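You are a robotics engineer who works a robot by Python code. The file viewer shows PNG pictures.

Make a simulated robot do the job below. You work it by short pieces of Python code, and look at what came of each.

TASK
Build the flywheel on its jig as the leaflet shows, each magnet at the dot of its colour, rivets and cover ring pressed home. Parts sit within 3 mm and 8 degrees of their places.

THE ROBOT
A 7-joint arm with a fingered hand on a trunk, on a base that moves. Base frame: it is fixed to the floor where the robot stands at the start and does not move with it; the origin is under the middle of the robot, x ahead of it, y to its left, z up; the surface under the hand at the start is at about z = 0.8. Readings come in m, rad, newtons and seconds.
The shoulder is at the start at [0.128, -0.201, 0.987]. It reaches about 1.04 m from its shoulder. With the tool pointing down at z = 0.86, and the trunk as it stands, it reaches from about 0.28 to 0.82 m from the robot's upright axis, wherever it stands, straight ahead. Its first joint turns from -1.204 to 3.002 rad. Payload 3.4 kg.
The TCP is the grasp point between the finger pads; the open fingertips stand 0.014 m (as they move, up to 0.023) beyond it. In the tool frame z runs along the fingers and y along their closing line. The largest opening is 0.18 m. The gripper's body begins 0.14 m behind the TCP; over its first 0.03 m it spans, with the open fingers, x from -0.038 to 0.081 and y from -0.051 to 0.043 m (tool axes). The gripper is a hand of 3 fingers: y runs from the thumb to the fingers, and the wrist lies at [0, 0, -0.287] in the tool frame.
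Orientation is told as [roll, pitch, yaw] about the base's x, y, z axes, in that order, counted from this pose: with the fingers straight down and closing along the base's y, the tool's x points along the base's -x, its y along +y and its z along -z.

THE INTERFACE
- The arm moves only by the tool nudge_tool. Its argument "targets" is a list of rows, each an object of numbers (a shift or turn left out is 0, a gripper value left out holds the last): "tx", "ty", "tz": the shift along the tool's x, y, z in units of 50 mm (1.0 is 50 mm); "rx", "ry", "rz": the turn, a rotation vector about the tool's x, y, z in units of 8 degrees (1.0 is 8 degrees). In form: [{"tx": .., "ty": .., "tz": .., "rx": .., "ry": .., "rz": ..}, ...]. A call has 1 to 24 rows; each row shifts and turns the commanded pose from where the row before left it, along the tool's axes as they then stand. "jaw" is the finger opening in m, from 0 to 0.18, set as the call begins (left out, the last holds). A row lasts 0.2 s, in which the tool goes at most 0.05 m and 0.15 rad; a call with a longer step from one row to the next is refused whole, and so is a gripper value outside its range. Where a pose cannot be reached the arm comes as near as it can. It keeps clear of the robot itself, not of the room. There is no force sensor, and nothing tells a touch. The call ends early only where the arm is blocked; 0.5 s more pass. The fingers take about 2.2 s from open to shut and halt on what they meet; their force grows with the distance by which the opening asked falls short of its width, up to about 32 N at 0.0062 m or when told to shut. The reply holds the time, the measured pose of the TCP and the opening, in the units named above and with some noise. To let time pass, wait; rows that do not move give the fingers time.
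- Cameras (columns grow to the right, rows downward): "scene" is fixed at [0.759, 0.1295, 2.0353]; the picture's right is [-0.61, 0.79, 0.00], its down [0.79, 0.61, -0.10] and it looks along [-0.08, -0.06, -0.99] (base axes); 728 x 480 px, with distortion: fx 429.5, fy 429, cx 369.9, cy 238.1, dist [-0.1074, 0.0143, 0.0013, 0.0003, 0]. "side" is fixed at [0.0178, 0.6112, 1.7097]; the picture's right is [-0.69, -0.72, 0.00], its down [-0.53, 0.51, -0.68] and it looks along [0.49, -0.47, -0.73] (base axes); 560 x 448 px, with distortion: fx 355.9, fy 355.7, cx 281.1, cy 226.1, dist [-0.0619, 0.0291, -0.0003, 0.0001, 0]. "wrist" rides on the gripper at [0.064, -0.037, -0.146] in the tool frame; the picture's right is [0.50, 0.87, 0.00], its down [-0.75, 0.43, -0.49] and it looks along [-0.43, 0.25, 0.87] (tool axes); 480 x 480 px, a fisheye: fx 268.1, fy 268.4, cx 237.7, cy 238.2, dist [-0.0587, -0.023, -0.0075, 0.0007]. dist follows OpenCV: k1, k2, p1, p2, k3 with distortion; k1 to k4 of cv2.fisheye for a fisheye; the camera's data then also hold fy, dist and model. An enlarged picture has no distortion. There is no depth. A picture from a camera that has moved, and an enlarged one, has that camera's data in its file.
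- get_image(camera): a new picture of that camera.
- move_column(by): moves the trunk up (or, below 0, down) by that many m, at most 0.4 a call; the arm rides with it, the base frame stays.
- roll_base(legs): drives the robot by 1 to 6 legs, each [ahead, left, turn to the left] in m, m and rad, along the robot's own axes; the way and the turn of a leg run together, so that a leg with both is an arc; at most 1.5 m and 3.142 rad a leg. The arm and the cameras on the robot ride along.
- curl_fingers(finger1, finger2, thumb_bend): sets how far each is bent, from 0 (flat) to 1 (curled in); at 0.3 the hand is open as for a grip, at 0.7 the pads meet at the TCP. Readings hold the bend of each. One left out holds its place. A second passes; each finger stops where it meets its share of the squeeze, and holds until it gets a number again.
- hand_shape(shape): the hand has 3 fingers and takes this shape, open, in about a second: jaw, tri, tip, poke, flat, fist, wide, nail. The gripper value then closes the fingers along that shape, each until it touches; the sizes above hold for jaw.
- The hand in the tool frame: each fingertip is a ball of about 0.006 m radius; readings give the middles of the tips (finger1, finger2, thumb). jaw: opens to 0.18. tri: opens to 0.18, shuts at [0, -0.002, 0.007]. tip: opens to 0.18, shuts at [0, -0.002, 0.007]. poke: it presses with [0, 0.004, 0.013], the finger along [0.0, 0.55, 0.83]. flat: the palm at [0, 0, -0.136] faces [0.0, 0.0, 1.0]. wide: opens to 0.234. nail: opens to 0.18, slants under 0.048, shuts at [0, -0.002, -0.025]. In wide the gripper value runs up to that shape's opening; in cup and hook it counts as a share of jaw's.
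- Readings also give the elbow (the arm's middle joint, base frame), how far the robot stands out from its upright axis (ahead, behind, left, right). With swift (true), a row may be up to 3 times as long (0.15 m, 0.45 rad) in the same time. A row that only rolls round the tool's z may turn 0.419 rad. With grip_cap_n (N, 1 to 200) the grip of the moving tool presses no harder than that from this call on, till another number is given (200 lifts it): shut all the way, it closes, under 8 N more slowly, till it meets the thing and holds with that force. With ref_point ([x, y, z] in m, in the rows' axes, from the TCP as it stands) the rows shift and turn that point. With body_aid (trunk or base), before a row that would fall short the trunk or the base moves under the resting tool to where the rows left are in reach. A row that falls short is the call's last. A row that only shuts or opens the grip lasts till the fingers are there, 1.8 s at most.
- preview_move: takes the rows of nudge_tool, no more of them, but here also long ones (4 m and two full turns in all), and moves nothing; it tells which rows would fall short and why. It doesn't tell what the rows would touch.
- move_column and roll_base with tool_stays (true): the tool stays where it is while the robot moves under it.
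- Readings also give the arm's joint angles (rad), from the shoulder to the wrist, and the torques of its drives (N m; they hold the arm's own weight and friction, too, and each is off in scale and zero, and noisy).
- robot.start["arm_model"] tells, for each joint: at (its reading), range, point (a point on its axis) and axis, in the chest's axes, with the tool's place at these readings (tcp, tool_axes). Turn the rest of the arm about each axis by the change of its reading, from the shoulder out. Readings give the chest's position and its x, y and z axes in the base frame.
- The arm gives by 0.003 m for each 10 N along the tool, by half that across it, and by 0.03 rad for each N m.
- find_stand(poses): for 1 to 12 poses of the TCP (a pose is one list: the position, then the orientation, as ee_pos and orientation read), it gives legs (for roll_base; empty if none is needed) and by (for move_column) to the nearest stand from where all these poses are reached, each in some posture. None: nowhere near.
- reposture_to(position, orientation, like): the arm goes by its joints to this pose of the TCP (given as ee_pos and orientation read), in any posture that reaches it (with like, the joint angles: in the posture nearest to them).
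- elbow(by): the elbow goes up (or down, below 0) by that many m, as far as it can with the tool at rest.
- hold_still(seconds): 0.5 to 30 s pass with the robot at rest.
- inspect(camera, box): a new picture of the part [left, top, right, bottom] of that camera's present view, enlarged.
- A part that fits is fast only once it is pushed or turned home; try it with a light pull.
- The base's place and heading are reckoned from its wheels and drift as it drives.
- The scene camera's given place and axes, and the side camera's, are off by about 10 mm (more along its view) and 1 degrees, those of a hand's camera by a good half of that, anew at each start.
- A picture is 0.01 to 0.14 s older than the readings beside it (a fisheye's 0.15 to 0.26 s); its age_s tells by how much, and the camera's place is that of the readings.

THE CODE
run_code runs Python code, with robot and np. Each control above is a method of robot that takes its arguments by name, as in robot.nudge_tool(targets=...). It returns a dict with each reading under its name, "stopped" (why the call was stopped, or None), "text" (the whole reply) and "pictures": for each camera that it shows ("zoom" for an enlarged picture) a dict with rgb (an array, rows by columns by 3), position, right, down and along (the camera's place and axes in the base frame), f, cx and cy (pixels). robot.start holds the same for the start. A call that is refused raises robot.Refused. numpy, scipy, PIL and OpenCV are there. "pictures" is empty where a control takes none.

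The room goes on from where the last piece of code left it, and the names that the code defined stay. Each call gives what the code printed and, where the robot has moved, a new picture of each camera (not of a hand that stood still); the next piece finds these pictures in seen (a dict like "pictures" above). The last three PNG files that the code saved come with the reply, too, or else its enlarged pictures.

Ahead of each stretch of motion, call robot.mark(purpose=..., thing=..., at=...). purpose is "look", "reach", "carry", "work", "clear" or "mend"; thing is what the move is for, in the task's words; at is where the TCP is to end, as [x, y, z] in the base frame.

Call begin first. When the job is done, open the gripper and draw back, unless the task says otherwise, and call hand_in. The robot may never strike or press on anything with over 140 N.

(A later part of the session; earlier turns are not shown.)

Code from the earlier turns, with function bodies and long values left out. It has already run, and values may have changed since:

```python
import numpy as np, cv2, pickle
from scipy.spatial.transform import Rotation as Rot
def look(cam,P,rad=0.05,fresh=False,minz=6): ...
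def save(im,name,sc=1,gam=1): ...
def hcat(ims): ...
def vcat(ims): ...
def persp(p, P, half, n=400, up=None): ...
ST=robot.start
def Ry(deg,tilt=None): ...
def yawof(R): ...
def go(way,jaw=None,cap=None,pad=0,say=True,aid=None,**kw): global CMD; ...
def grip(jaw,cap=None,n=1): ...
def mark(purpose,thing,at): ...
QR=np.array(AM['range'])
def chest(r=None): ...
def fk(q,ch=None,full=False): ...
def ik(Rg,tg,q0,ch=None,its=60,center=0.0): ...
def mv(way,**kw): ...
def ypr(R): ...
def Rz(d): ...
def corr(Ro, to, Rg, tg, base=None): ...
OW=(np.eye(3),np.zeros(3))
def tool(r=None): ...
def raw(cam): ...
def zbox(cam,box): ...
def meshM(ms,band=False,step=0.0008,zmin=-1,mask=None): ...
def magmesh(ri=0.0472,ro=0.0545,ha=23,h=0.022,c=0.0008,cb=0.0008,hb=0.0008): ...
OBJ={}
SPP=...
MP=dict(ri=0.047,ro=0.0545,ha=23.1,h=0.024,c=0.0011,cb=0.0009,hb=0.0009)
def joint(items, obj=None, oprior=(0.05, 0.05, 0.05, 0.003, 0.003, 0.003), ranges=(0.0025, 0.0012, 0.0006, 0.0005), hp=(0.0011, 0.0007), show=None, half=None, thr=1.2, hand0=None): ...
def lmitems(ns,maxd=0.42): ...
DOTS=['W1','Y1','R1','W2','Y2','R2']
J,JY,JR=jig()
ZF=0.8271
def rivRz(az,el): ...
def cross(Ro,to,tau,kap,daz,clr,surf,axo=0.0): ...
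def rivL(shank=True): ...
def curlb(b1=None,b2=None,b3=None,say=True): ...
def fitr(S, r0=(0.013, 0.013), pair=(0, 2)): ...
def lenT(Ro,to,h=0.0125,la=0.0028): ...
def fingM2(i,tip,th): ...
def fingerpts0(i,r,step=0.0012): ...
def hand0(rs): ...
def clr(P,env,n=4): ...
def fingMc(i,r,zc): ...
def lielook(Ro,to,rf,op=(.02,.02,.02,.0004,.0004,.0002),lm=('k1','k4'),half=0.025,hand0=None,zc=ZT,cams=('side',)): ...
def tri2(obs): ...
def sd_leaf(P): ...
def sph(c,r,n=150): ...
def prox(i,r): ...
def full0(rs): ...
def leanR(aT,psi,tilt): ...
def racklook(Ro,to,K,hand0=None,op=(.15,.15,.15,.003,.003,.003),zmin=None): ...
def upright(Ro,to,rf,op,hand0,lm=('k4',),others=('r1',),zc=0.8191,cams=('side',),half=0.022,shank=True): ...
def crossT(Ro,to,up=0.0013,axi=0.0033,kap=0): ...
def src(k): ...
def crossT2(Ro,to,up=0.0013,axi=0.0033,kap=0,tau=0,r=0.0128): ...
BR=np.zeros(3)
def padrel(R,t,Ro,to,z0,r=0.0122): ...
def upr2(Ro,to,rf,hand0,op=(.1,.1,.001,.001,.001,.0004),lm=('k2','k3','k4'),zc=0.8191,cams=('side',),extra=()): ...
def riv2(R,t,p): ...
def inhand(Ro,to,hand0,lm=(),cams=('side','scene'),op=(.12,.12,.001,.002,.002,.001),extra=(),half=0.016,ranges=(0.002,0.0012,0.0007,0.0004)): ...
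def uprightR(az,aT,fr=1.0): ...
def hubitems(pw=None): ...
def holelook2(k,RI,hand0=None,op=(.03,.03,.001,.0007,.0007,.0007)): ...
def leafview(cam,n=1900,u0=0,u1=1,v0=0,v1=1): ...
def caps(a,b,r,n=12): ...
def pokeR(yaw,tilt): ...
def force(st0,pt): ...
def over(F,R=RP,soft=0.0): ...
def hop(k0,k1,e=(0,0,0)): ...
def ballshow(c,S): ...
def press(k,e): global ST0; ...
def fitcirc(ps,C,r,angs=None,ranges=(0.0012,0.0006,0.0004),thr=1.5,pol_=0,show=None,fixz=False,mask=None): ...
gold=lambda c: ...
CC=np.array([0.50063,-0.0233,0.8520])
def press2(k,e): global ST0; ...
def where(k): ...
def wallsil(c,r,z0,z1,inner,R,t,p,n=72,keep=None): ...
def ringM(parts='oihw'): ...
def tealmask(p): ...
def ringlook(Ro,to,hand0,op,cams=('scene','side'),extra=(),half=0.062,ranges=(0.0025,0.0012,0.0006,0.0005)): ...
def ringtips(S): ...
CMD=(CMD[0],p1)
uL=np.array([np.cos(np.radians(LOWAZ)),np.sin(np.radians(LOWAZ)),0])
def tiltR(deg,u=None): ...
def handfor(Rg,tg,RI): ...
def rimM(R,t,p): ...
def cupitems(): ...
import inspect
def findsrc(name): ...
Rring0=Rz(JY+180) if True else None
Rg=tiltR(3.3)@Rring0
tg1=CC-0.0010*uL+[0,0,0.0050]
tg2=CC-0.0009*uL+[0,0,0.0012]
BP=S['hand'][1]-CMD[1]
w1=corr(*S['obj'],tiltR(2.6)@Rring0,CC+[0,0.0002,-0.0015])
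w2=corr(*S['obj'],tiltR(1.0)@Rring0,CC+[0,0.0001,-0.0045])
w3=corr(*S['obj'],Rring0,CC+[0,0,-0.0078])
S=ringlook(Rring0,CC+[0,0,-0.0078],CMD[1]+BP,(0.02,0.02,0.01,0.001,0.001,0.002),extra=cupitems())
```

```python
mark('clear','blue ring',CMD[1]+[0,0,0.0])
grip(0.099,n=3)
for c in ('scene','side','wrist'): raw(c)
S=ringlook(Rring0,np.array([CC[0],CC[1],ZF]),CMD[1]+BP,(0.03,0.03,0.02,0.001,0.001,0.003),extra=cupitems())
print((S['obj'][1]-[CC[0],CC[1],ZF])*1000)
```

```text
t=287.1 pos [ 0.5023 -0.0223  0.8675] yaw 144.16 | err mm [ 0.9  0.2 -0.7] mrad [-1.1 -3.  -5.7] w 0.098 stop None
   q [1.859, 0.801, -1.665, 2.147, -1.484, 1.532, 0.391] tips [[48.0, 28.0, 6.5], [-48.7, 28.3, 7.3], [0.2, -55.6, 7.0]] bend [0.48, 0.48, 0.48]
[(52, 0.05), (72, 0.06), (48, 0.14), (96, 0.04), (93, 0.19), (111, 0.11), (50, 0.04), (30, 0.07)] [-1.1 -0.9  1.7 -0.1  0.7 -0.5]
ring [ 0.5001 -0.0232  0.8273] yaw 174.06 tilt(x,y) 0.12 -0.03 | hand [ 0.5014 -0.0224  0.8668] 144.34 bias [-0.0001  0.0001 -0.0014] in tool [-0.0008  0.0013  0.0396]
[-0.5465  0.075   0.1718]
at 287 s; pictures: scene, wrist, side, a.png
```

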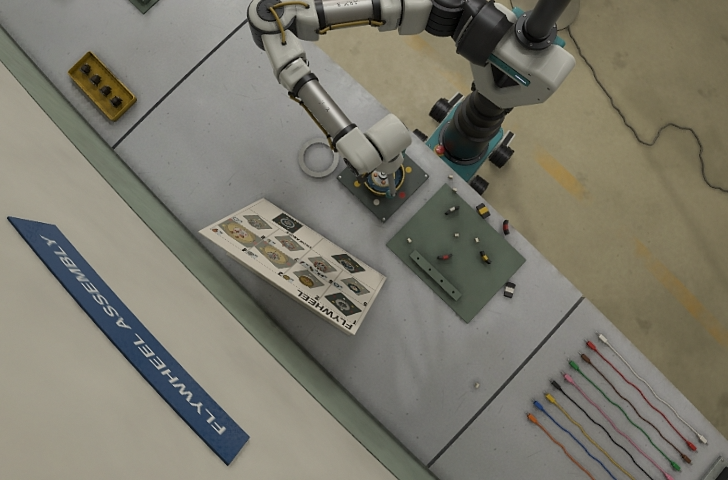

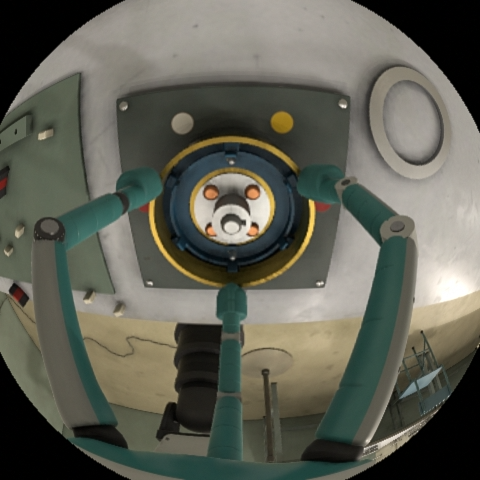

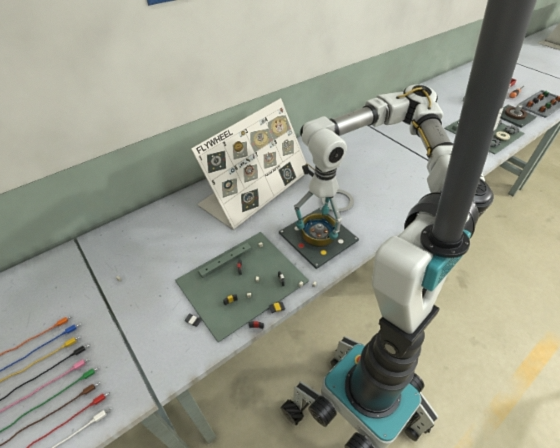

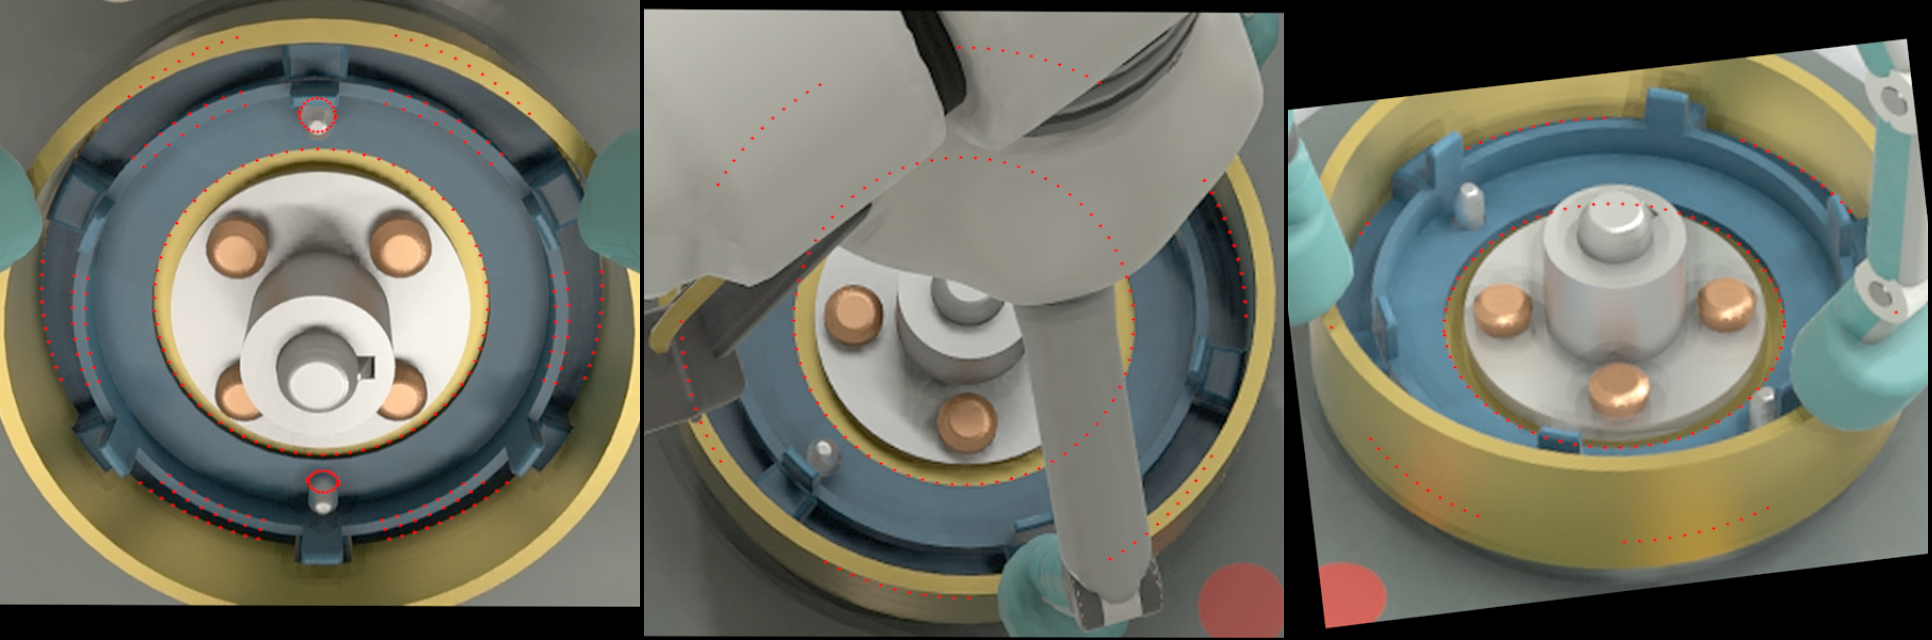

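```python
RINGP=(S['obj'][0].copy(),S['obj'][1].copy())
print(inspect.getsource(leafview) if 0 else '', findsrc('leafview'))
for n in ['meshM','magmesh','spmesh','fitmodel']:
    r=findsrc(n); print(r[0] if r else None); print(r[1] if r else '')
print(MP,SPP)
```

```text
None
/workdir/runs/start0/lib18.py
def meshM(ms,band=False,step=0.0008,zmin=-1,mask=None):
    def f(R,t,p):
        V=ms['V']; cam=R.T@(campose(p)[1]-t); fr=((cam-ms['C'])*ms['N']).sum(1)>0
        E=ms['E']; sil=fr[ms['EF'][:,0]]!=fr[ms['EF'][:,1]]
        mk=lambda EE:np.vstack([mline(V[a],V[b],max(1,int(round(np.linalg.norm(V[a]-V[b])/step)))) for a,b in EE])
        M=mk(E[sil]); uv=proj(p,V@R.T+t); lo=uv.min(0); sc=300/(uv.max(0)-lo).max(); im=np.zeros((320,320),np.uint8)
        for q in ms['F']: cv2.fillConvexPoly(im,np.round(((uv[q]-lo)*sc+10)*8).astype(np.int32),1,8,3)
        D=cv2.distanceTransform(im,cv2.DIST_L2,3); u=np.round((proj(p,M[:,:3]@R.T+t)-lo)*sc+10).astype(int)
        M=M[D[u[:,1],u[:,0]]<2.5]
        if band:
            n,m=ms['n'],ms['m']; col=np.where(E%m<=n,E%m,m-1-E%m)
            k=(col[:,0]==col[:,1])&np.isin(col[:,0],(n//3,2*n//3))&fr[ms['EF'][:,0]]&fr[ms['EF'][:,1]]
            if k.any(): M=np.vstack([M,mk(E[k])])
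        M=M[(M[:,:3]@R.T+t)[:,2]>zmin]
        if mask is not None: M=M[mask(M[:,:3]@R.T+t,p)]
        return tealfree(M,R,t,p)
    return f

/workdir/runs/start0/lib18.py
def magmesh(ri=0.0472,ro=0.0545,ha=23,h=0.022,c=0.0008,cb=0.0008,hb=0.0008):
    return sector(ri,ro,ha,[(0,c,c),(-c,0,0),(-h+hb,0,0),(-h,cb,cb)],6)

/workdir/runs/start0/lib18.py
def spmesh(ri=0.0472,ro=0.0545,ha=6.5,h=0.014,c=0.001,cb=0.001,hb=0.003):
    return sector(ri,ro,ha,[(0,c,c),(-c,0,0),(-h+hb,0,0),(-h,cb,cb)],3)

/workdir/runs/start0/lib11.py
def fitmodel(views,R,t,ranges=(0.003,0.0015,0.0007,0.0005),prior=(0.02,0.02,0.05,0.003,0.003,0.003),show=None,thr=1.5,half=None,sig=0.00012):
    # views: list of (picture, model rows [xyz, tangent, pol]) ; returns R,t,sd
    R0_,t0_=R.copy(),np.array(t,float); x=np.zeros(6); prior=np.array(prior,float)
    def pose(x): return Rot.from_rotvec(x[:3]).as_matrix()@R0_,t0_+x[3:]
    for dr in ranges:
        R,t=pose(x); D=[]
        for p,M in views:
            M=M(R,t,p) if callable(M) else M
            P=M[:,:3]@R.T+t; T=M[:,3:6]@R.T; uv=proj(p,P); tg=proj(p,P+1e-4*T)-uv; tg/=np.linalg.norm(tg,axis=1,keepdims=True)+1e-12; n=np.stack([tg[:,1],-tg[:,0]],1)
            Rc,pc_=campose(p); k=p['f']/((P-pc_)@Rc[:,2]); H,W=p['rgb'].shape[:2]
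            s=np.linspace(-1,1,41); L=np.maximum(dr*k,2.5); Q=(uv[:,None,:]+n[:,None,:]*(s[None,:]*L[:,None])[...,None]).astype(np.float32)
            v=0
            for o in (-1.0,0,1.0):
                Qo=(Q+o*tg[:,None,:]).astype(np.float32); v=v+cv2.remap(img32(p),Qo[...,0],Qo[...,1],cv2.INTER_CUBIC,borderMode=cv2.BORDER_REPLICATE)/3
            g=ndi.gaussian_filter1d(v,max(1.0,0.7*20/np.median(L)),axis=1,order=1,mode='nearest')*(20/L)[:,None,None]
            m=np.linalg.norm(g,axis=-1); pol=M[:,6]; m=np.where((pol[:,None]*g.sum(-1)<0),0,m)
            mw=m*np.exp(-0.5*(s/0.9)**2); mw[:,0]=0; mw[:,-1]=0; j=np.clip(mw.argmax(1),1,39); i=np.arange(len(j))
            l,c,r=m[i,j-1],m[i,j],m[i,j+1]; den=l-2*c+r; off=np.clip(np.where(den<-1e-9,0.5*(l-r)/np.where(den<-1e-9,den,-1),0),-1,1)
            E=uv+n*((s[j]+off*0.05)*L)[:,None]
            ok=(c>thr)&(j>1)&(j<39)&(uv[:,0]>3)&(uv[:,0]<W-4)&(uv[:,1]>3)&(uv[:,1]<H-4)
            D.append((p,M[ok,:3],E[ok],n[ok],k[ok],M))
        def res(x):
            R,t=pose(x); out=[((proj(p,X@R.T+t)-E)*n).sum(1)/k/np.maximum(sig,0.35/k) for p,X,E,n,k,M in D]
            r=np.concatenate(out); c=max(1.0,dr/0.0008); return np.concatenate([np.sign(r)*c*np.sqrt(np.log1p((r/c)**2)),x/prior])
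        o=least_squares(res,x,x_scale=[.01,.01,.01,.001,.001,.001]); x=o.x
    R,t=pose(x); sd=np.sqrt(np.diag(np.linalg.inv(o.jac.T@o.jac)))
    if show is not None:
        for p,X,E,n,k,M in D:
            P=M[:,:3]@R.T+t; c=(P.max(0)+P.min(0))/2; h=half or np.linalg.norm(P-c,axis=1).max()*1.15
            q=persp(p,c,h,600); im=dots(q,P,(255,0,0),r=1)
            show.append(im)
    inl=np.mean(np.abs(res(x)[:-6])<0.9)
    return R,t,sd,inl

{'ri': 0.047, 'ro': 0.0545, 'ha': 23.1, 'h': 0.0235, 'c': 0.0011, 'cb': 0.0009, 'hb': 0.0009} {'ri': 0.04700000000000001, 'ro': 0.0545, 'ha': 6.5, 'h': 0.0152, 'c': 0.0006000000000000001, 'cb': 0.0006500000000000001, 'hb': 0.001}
at 287 s; pictures: none, as the robot has not moved
```

```python
a=zbox('side',[195,100,310,225]); save(a['rgb'],'a.png')
ims=[]
for k in ['mR2','mW1','mY2','mR1']:
    t=OBJ[k][1]
    ims.append(hcat([persp(look(c,t-[0,0,0.01],0.03),t-[0,0,0.01],0.03,400,up=[0,0,1] if c=='side' else None)['rgb'] for c in ('scene','side')]))
for t in [np.array([0.402,0.262,0.806]),np.array([0.533,0.458,0.806])]:
    ims.append(hcat([persp(look(c,t,0.03),t,0.03,400,up=[0,0,1] if c=='side' else None)['rgb'] for c in ('scene','side')]))
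save(vcat([hcat(ims[0:2]),hcat(ims[2:4]),hcat(ims[4:6])]),'b.png',gam=0.6)
print(list(OBJ))
```

```text
['mY2', 'mR2', 's4', 's3', 's5', 's1', 's2', 's6', 'mW1', 'mR1']
at 287 s; pictures: a.png, b.png
```

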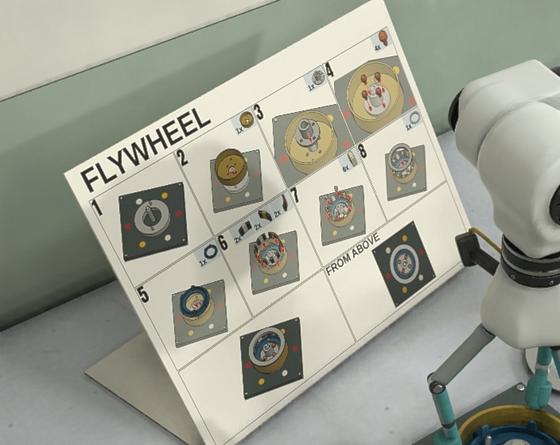

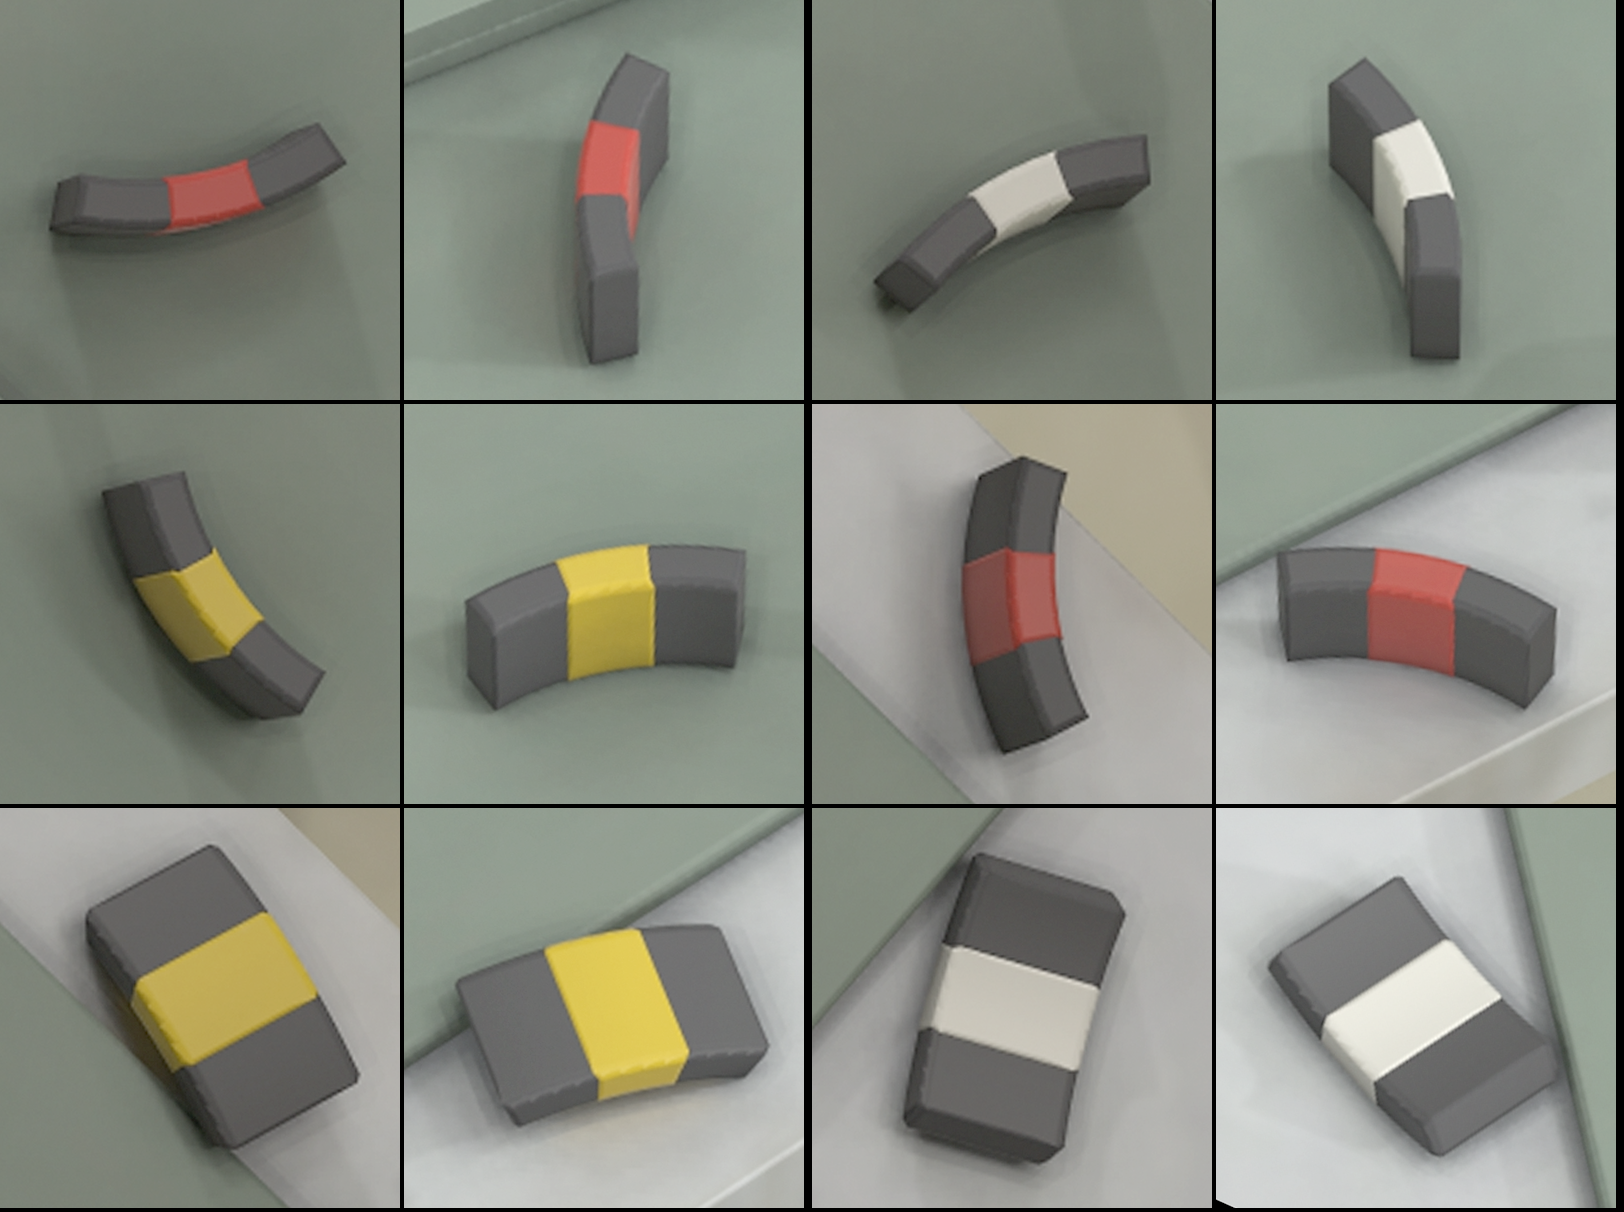

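```python
print({k:v for k,v in ST.items() if k not in ('text','pictures')}); print(OW)
```

```text
{'stopped': None, 'clock': 287.1, 'ee_pos': [0.5023, -0.0223, 0.8675], 'orientation': [0.003, 0.003, 2.516], 'gripper_width': 0.098, 'shape': 'jaw', 'bend': [0.48, 0.48, 0.48], 'fingertips': [[0.048, 0.028, 0.0065], [-0.0487, 0.0283, 0.0073], [0.0002, -0.0556, 0.007]], 'joint angles': [1.859, 0.801, -1.665, 2.147, -1.484, 1.532, 0.391], 'joint torques': [18.46, -2.02, 8.76, -0.74, 0.82, 0.17, 0.1], 'elbow': [0.4527, -0.3695, 1.1696], "joints allow a turn about the tool's z of": [2.618, -3.316], 'trunk travel left (down, up)': [-0.243, 0.3], 'robot x, y, heading': [0.096, 0.0862, 0.003], 'stands out': [0.51, 0.264, 0.26, 0.53], 'chest position': [0.1448, 0.0791, 1.1321], 'chest axes': [[0.9901, 0.002, -0.1406], [-0.0015, 1.0, 0.004], [0.1406, -0.0037, 0.9901]]}
(array([[1., 0., 0.],
       [0., 1., 0.],
       [0., 0., 1.]]), array([0., 0., 0.]))
at 287 s; pictures: none, as the robot has not moved
```

```python
print(QR.T)
SLOT={'W1':30,'Y1':-30,'R1':-90,'W2':-150,'Y2':150,'R2':90}
ch0=chest(); q0=np.array(ST['joint angles'])
def yawrange(P,ch,qs=q0):
    q,e,m=ik(Ry(144),np.array(P),qs,ch,center=0.05,its=100)
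    lo=144-np.degrees(QR[6,1]-q[6]); hi=144+np.degrees(q[6]-QR[6,0])
    el=fk(q,ch,True)[2][3]
    return '%4.0f..%3.0f m%.2f(j%d) e%.0f'%(lo,hi,m[:6].min(),m[:6].argmin()+1,e*1000)
pts={'jigR2':(0.506,0.03,0.866),'jigR1':(0.495,-0.076,0.866),'cover':(0.57,-0.2065,0.815),'mW1':(0.455,0.189,0.835),'mR2':(0.5755,0.256,0.835),'mY2':(0.507,0.345,0.835),'mR1':(0.3986,0.342,0.828),'mY1':(0.402,0.262,0.815),'mW2':(0.533,0.458,0.815),'s1':(0.379,0.13,0.82),'s6':(0.80,0.545,0.82)}
for dx,dy in [(0,0),(0,0.15),(0,0.25),(0,0.35)]:
    ch=(ch0[0],ch0[1]+[dx,dy,0]); print('base y',0.086+dy)
    print(' | '.join(k+' '+yawrange(p,ch) for k,p in pts.items()))
```

```text
[[-1.1519 -0.4014 -2.5656  0.0349 -2.8623 -2.0071 -3.002 ]
 [ 2.9671  2.5656  2.5656  2.5133  2.8623  2.0071  3.002 ]]
base y 0.086
jigR2   -2..342 m0.44(j4) e0 | jigR1  -13..331 m0.33(j4) e0 | cover  -41..303 m0.50(j6) e0 | mW1   16..360 m0.57(j2) e0 | mR2   -3..341 m0.43(j2) e0 | mY2    6..350 m0.20(j2) e0 | mR1   23..367 m0.14(j2) e0 | mY1   25..369 m0.34(j2) e0 | mW2   -0..344 m0.00(j2) e81 | s1   29..373 m0.31(j4) e0 | s6  -28..316 m0.00(j2) e229
base y 0.236
jigR2  -21..323 m0.35(j4) e0 | jigR1  -39..305 m0.37(j4) e0 | cover  -65..279 m0.50(j6) e0 | mW1    8..352 m0.31(j4) e0 | mR2   -6..338 m0.57(j6) e0 | mY2    8..352 m0.58(j2) e0 | mR1   27..371 m0.49(j4) e0 | mY1   24..368 m0.32(j4) e0 | mW2    3..347 m0.30(j2) e0 | s1   15..359 m0.04(j4) e0 | s6  -39..305 m0.00(j2) e93
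base y 0.33599999999999997
jigR2  -39..305 m0.39(j6) e0 | jigR1  -58..286 m0.38(j6) e0 | cover  -81..263 m0.50(j6) e0 | mW1   -5..339 m0.21(j4) e0 | mR2  -14..330 m0.54(j6) e0 | mY2    4..348 m0.54(j4) e0 | mR1   23..367 m0.27(j4) e0 | mY1   15..359 m0.14(j4) e0 | mW2    4..348 m0.55(j2) e0 | s1   -8..336 m0.00(j4) e7 | s6  -50..294 m0.00(j2) e22
base y 0.43599999999999994
jigR2  -57..287 m0.38(j6) e0 | jigR1  -75..269 m0.39(j6) e0 | cover  -97..247 m0.50(j6) e0 | mW1  -24..320 m0.21(j4) e0 | mR2  -25..319 m0.50(j6) e0 | mY2   -5..339 m0.41(j4) e0 | mR1   13..357 m0.10(j4) e0 | mY1   -3..341 m0.05(j4) e0 | mW2    1..345 m0.59(j6) e0 | s1  -35..309 m0.05(j4) e0 | s6  -44..300 m0.31(j2) e0
at 287 s; pictures: none, as the robot has not moved
```

```python
MMESH=magmesh(**MP); MM=meshM(MMESH,band=True)
FDIR=(150,30,270)
def wrap(y,lo=-5): return (y-lo)%360+lo
def oyaw(R): return np.degrees(np.arctan2(R[1,0],R[0,0]))
def chuckpose(Rm,tm,single=2,depth=0.0035,c=0.0025):
    y=wrap(oyaw(Rm)+180-FDIR[single]); R=Ry(y)
    return R,np.asarray(tm)+Rm[:,0]*c+[0,0,-depth]-R@np.array([0,0.0003,0.007]),y
def maglook(Ro,to,op,cams=('scene','side'),extra=(),hand0=None,M=None,half=0.032,ranges=(0.0025,0.0012,0.0006,0.0005),hp=(0.002,0.001),cz=0.011):
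    M=MM if M is None else M
    for c in ('wrist',)+tuple(cams): raw(c)
    cen=to-Ro[:,2]*cz; sh=[]
    items=[(look('wrist',cen,half),M,'obj')]+[(look(c,cen,half),M,'obj',0.0003) for c in cams]
    S=joint(items+list(extra() if callable(extra) else extra),(Ro,to),oprior=op,hp=hp,show=sh,half=half,hand0=hand0,ranges=ranges)
    R,t=S['hand']; R_,t_=S['obj']; print(S['fit'],np.round(S['dh']*1000,1),'sd',np.round(S['sd'][6:]*1000,2)); S['RI']=(R.T@R_,R.T@(t_-t))
    print('thing',t_,ypr(R_),'| hand',t,'%.2f'%yawof(R),'bias',t-CMD[1],'in tool',S['RI'][1])
    save(hcat([cv2.resize(s,(640,640)) for s in sh[:1+len(cams)]]),'a.png',gam=0.6); return S
def magtips(S):
    R,t=S['hand']; Ro,to=S['obj']; tp=np.array(ST['fingertips'])@R.T+t
    b=(tp-to)@Ro+[0.05075,0,0]
    print(['r %.1f tan %.1f h %.1f'%(np.hypot(x[0],x[1])*1000,x[1]*1000,x[2]*1000) for x in b])
Rg,tg,y=chuckpose(*OBJ['mW1']); print(tg,y)
mark('clear','blue ring',CMD[1]+[0,0,0.025])
go([(CMD[1]+[0,0.004,0.028],CMD[0])],say=False)
BP=np.array([0.0007,0.0013,-0.001])
mark('reach','white magnet',tg)
mv([(tg+[0,-0.05,0.062],Ry(y-2)),(tg+[0,0,0.024],Rg,0.6)],jaw=0.030,pad=3)
S=maglook(*OBJ['mW1'],(0.003,0.003,0.03,0.002,0.002,0.0007),extra=lambda:lmitems(DOTS+['k1','k2','k3','k4']))
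magtips(S)
```

```text
[0.4543 0.1872 0.8335] 155.15420988591856
t=290.4 pos [0.4538 0.186  0.8585] yaw 154.87 | err mm [ 0.2  0.1 -0. ] mrad [-7.2  1.1 -5. ] w 0.0307 stop None
   q [1.817, 0.18, -1.651, 1.922, -1.485, 1.484, 0.602] tips [[18.8, 11.3, 7.3], [-18.9, 10.4, 7.4], [0.4, -21.8, 6.4]] bend [0.63, 0.63, 0.63]
[(230, 0.08), (80, 0.23), (221, 0.09), (30, 0.07), (30, 0.02)] [-2.2 -0.5  1.1  0.1  0.8 -0.5] sd [2.36 2.72 2.45 0.1  0.07 0.2 ]
thing [0.4555 0.1889 0.8298] yaw -114.93 tilt(x,y) -0.08 -0.15 | hand [0.4529 0.1864 0.857 ] 154.88 bias [-0.0007  0.0005 -0.0016] in tool [ 0.0011 -0.0036  0.0272]
['r 67.7 tan 17.6 h 20.1', 'r 67.5 tan -20.1 h 19.8', 'r 32.3 tan -0.7 h 20.6']
at 290 s; pictures: scene, wrist, side, a.png
```

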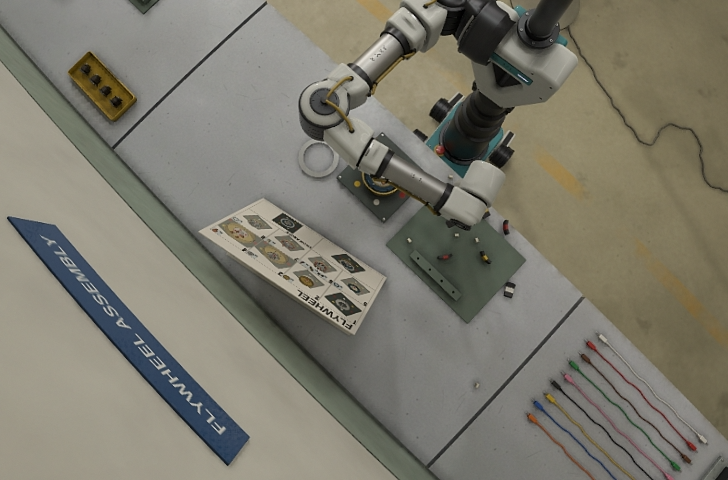

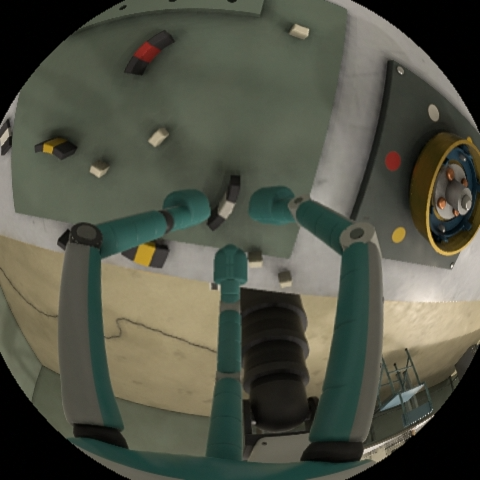

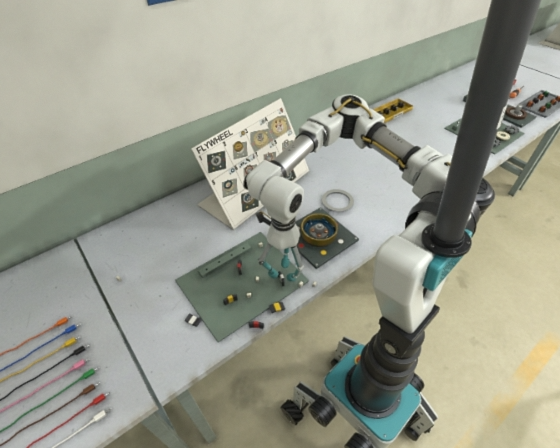

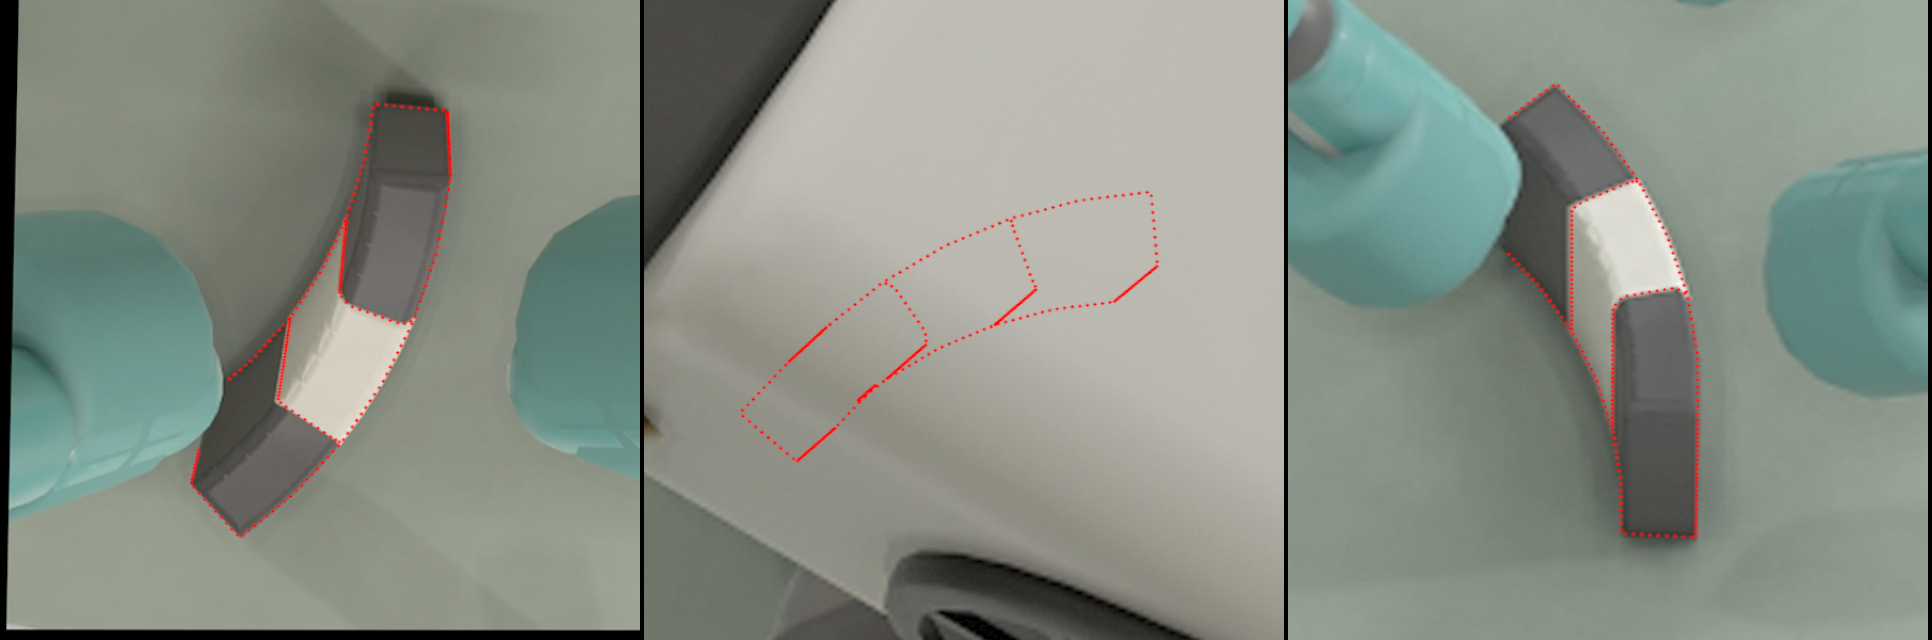

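```python
OBJ['mW1']=(Rz(oyaw(S['obj'][0])),S['obj'][1].copy())
BP=S['hand'][1]-CMD[1]
Rg,tg,y=chuckpose(*OBJ['mW1'])
mark('reach','white magnet',tg)
mv([(tg+[0,0,0.012],Rg,0.5),(tg,Rg,0.3)],pad=1)
grip(0.0,cap=6,n=3)
S=maglook(*OBJ['mW1'],(0.03,0.03,0.03,0.002,0.002,0.0007),cams=('side',),extra=lambda:lmitems(DOTS+['k1','k2','k3','k4']),hand0=CMD[1]+BP)
magtips(S)
```

```text
t=291.4 pos [0.4552 0.1872 0.8345] yaw 154.93 | err mm [-0.   0.8 -0.3] mrad [-6.3  0.7 -2.5] w 0.0306 stop None
   q [1.799, 0.176, -1.691, 1.918, -1.518, 1.449, 0.602] tips [[18.8, 11.3, 7.3], [-18.9, 10.4, 7.4], [0.4, -21.8, 6.4]] bend [0.63, 0.63, 0.63]
t=293.2 pos [0.4551 0.1871 0.8344] yaw 154.93 | err mm [-0.1  0.7 -0.4] mrad [-5.4  2.5 -2.5] w 0.009 stop None
   q [1.799, 0.176, -1.693, 1.918, -1.518, 1.447, 0.602] tips [[5.8, 5.9, 5.5], [-7.9, 6.1, 6.2], [-0.3, -10.0, 6.6]] bend [0.7, 0.69, 0.68]
[(140, 0.06), (124, 0.16), (30, 0.07), (30, 0.03)] [-1.6 -0.4 -0.5 -1.   1.  -0.8] sd [4.6  7.71 2.31 0.16 0.14 0.28]
thing [0.4561 0.1885 0.8303] yaw -113.16 tilt(x,y) 0.17 2.60 | hand [0.4545 0.1873 0.8332] 154.92 bias [-0.0007  0.0009 -0.0017] in tool [ 0.001  -0.0018  0.0029]
['r 58.7 tan 4.5 h -3.0', 'r 58.9 tan -9.2 h -3.5', 'r 42.4 tan -1.0 h -3.4']
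at 293 s; pictures: scene, wrist, side, a.png
```

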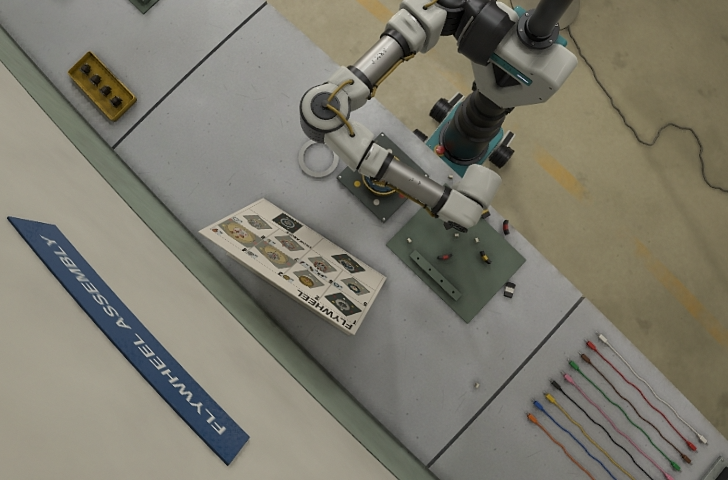

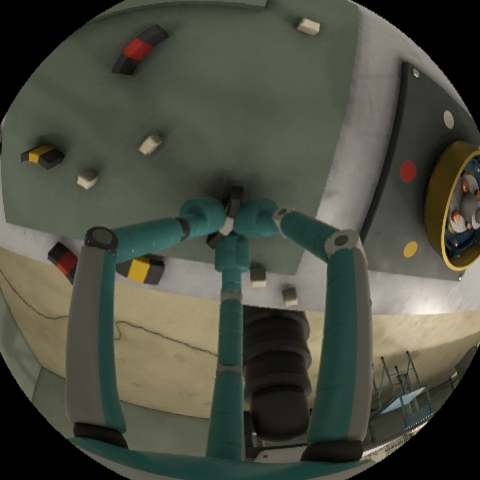

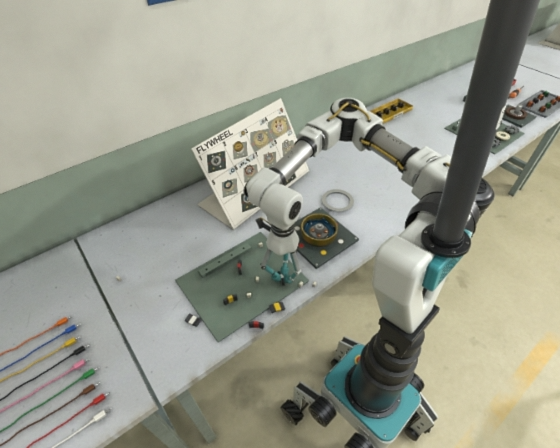

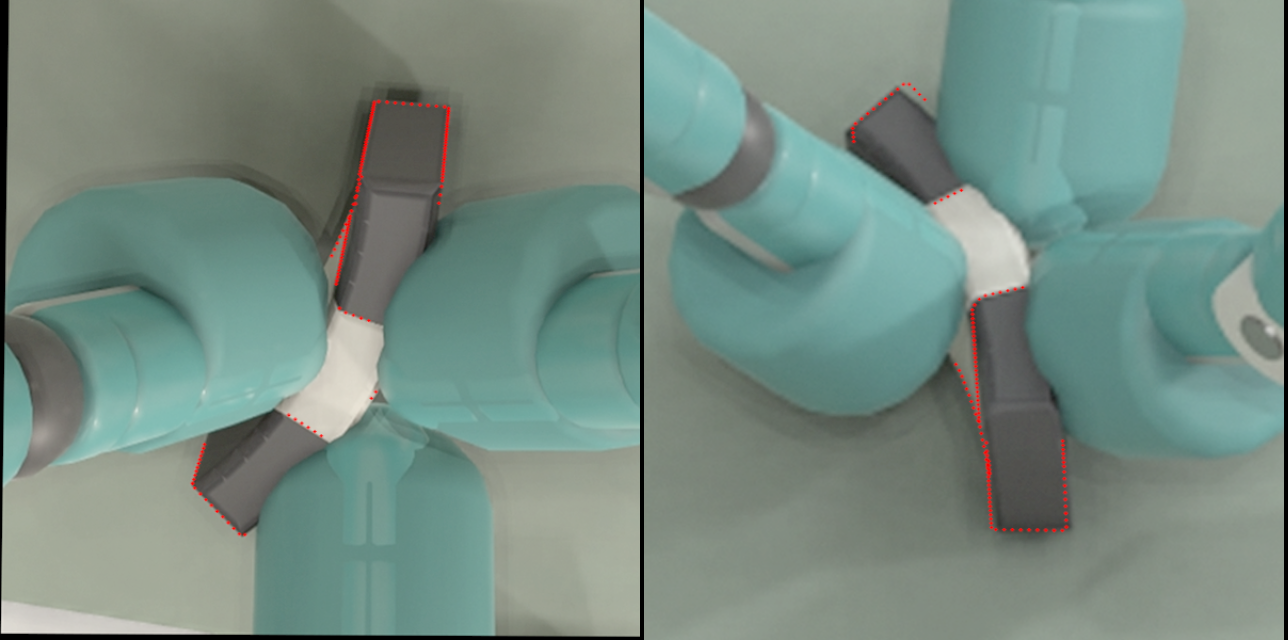

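```python
RY=oyaw(RINGP[0])-180
def slotpose(k,dz=0.0,dr=0.0,ro=0.0545,ri=0.047):
    a=RY+SLOT[k] if isinstance(k,str) else RY+k; R=Rz(a); e=R[:,0]; c=RINGP[1]*[1,1,0]; sh=(c-CC*[1,1,0])@e
    rm=((0.0468+sh)+0.0552)/2-sh      # mid-gap, from the ring's centre
    return R,c+e*(rm+dr)+[0,0,CC[2]+dz]
BP=S['hand'][1]-CMD[1]
RI=S['RI']
Rs,ts=slotpose('W2',dz=0.0235+0.004,dr=-0.001)
Rh,th=handfor(Rs,ts,RI); print(th,ypr(Rh))
t0=CMD[1]+BP
mark('carry','white magnet',handfor(*slotpose('W2',dz=0.0095),RI)[1])
mv([(t0+[0,0,0.012],CMD[0],0.25),(t0+[0,-0.02,0.058],CMD[0]),(th+[0,0.025,0.012],Rh),(th,Rh,0.4)],pad=3,rnd=0.02)
def cupx():
    pw=look('wrist',CC,0.066); return [(pw,rimM,(np.eye(3),CC),0.0002)]+lmitems(DOTS)
R_,t_=tool()
S=maglook(R_@RI[0],t_+R_@RI[1]+[0,0,-0.001],(0.04,0.04,0.04,0.002,0.002,0.001),cams=('side',),extra=cupx)
magtips(S)
def sloterr(S,k,h=0.0235):
    Ro,to=S['obj']; Rs,ts=slotpose(k); d=Rs.T@(to-ts); b=Rs.T@(to-Ro[:,2]*h-ts); r=np.degrees(Rot.from_matrix(Rs.T@Ro).as_rotvec())
    print('slot',k,'top (rad,tan,z)',np.round(d*1000,2),'bottom',np.round(b*1000,2),'rot (about rad,tan,z)',np.round(r,2))
sloterr(S,'W2')
```

```text
[ 0.4525 -0.0434  0.8823] yaw -24.82 tilt(x,y) 1.63 1.55
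t=296.1 pos [ 0.4529 -0.0441  0.8827] yaw 112.00 | err mm [-0.3  0.2 -1.3] mrad [ 1.1 -1.2 -2.5] w 0.0086 stop None
   q [1.876, 0.918, -1.648, 2.321, -1.477, 1.515, 1.016] tips [[6.1, 4.3, 6.1], [-8.4, 4.9, 6.8], [-0.3, -11.2, 6.7]] bend [0.69, 0.69, 0.68]
[(110, 0.07), (87, 0.15), (44, 0.1), (30, 0.06), (30, 0.07), (15, 0.02)] [ 2.6 -1.6  0.2 -0.2  1.7 -0.7] sd [6.14 5.62 2.8  0.09 0.11 0.13]
thing [ 0.4565 -0.0431  0.8792] yaw -154.02 tilt(x,y) 1.25 -0.39 | hand [ 0.4528 -0.043   0.8823] 112.04 bias [-0.0004  0.0013 -0.0017] in tool [ 0.0015 -0.0032  0.0032]
['r 58.5 tan 4.0 h -3.4', 'r 58.9 tan -10.5 h -4.1', 'r 42.5 tan -1.3 h -3.1']
slot W2 top (rad,tan,z) [-2.84  0.38 27.24] bottom [-2.43  0.03  3.75] rot (about rad,tan,z) [-0.88 -0.97  1.92]
at 296 s; pictures: scene, wrist, side, a.png
```

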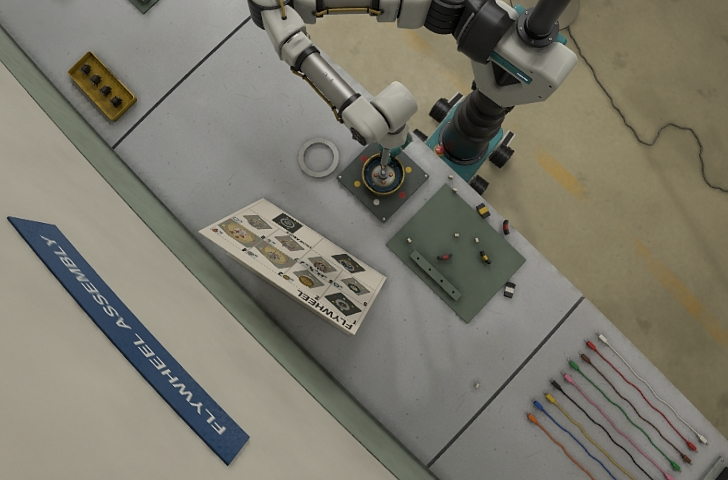

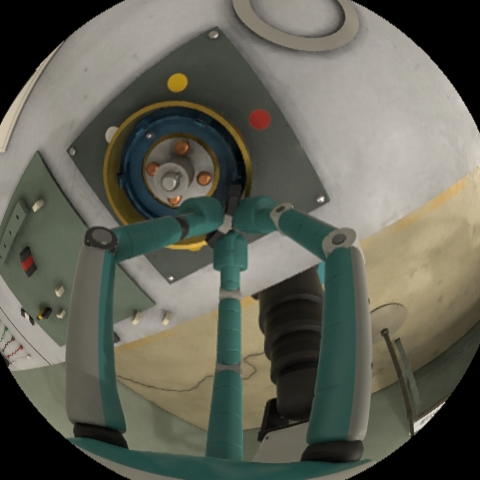

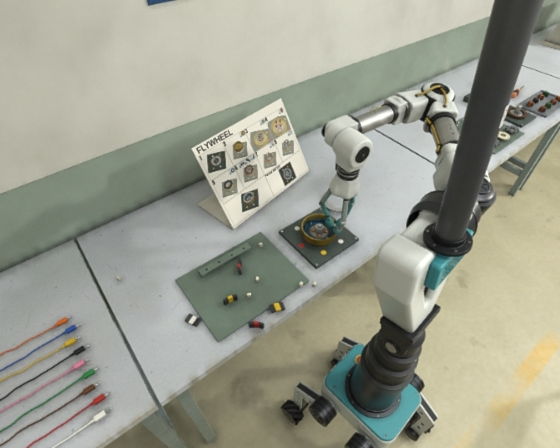

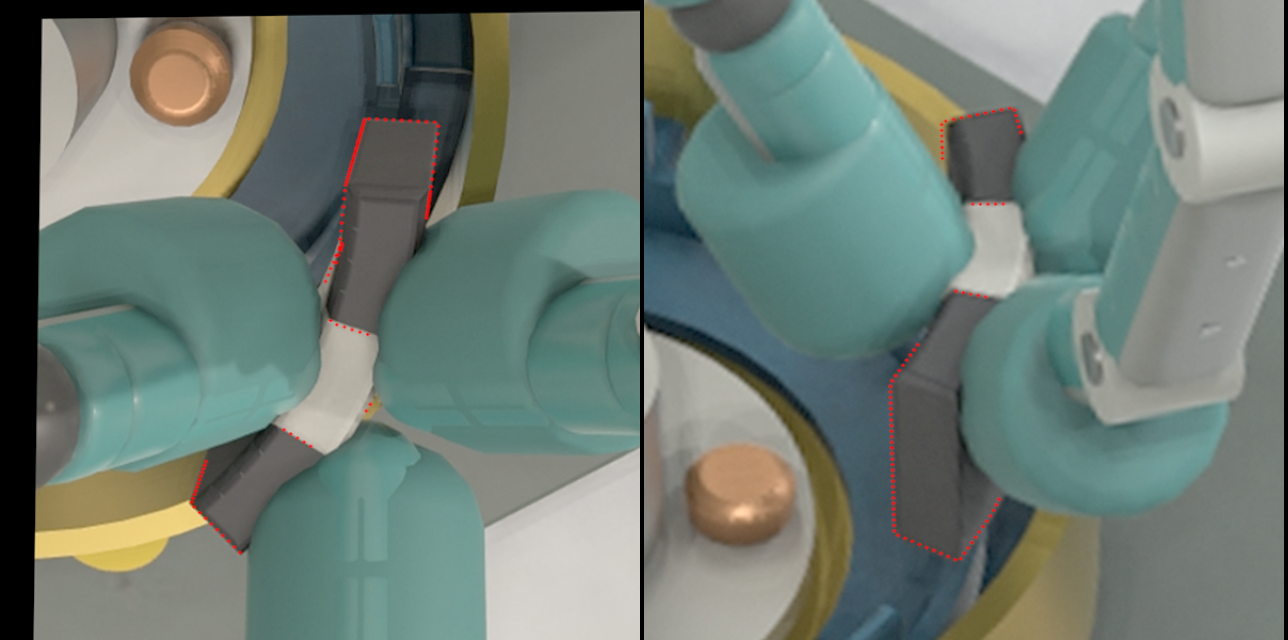

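```python
BP=S['hand'][1]-CMD[1]
w1=corr(*S['obj'],*slotpose('W2',dz=0.0225,dr=-0.0013)); w2=corr(*S['obj'],*slotpose('W2',dz=0.0125,dr=-0.0002))
mv([(w1[0]+BP,w1[1],0.15),(w2[0]+BP,w2[1],0.2)],pad=3,rnd=0.003)
def inhand(S,dz=0):
    R_,t_=tool(); RI=S['RI']; return CMD[0]@RI[0],CMD[1]+BP+CMD[0]@RI[1]+[0,0,dz]
S=maglook(*inhand(S),(0.03,0.03,0.03,0.0015,0.0015,0.001),cams=('side',),extra=cupx,hand0=CMD[1]+BP)
magtips(S); sloterr(S,'W2')
```

```text
t=297.6 pos [ 0.4497 -0.0443  0.8691] yaw 110.29 | err mm [-0.9  0.5 -0. ] mrad [-1.3  4.   0.9] w 0.0097 stop None
   q [1.911, 0.909, -1.693, 2.353, -1.504, 1.492, 1.082] tips [[6.1, 4.3, 6.1], [-8.4, 4.9, 6.8], [-0.3, -11.2, 6.7]] bend [0.69, 0.69, 0.68]
[(139, 0.07), (88, 0.1), (46, 0.08), (30, 0.05), (30, 0.07)] [ 0.5 -1.6 -0.3  0.6  1.2 -0.8] sd [6.99 5.91 2.18 0.09 0.11 0.12]
thing [ 0.4538 -0.0444  0.8652] yaw -156.23 tilt(x,y) -1.25 -0.51 | hand [ 0.4503 -0.0441  0.8683] 110.31 bias [-0.0003  0.0007 -0.0009] in tool [ 0.0015 -0.0031  0.0032]
['r 58.5 tan 4.2 h -3.1', 'r 59.0 tan -10.3 h -3.8', 'r 42.5 tan -1.3 h -3.3']
slot W2 top (rad,tan,z) [ 0.09  0.49 13.23] bottom [ -0.46   0.51 -10.27] rot (about rad,tan,z) [ 0.04  1.35 -0.28]
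at 298 s; pictures: scene, wrist, side, a.png
```

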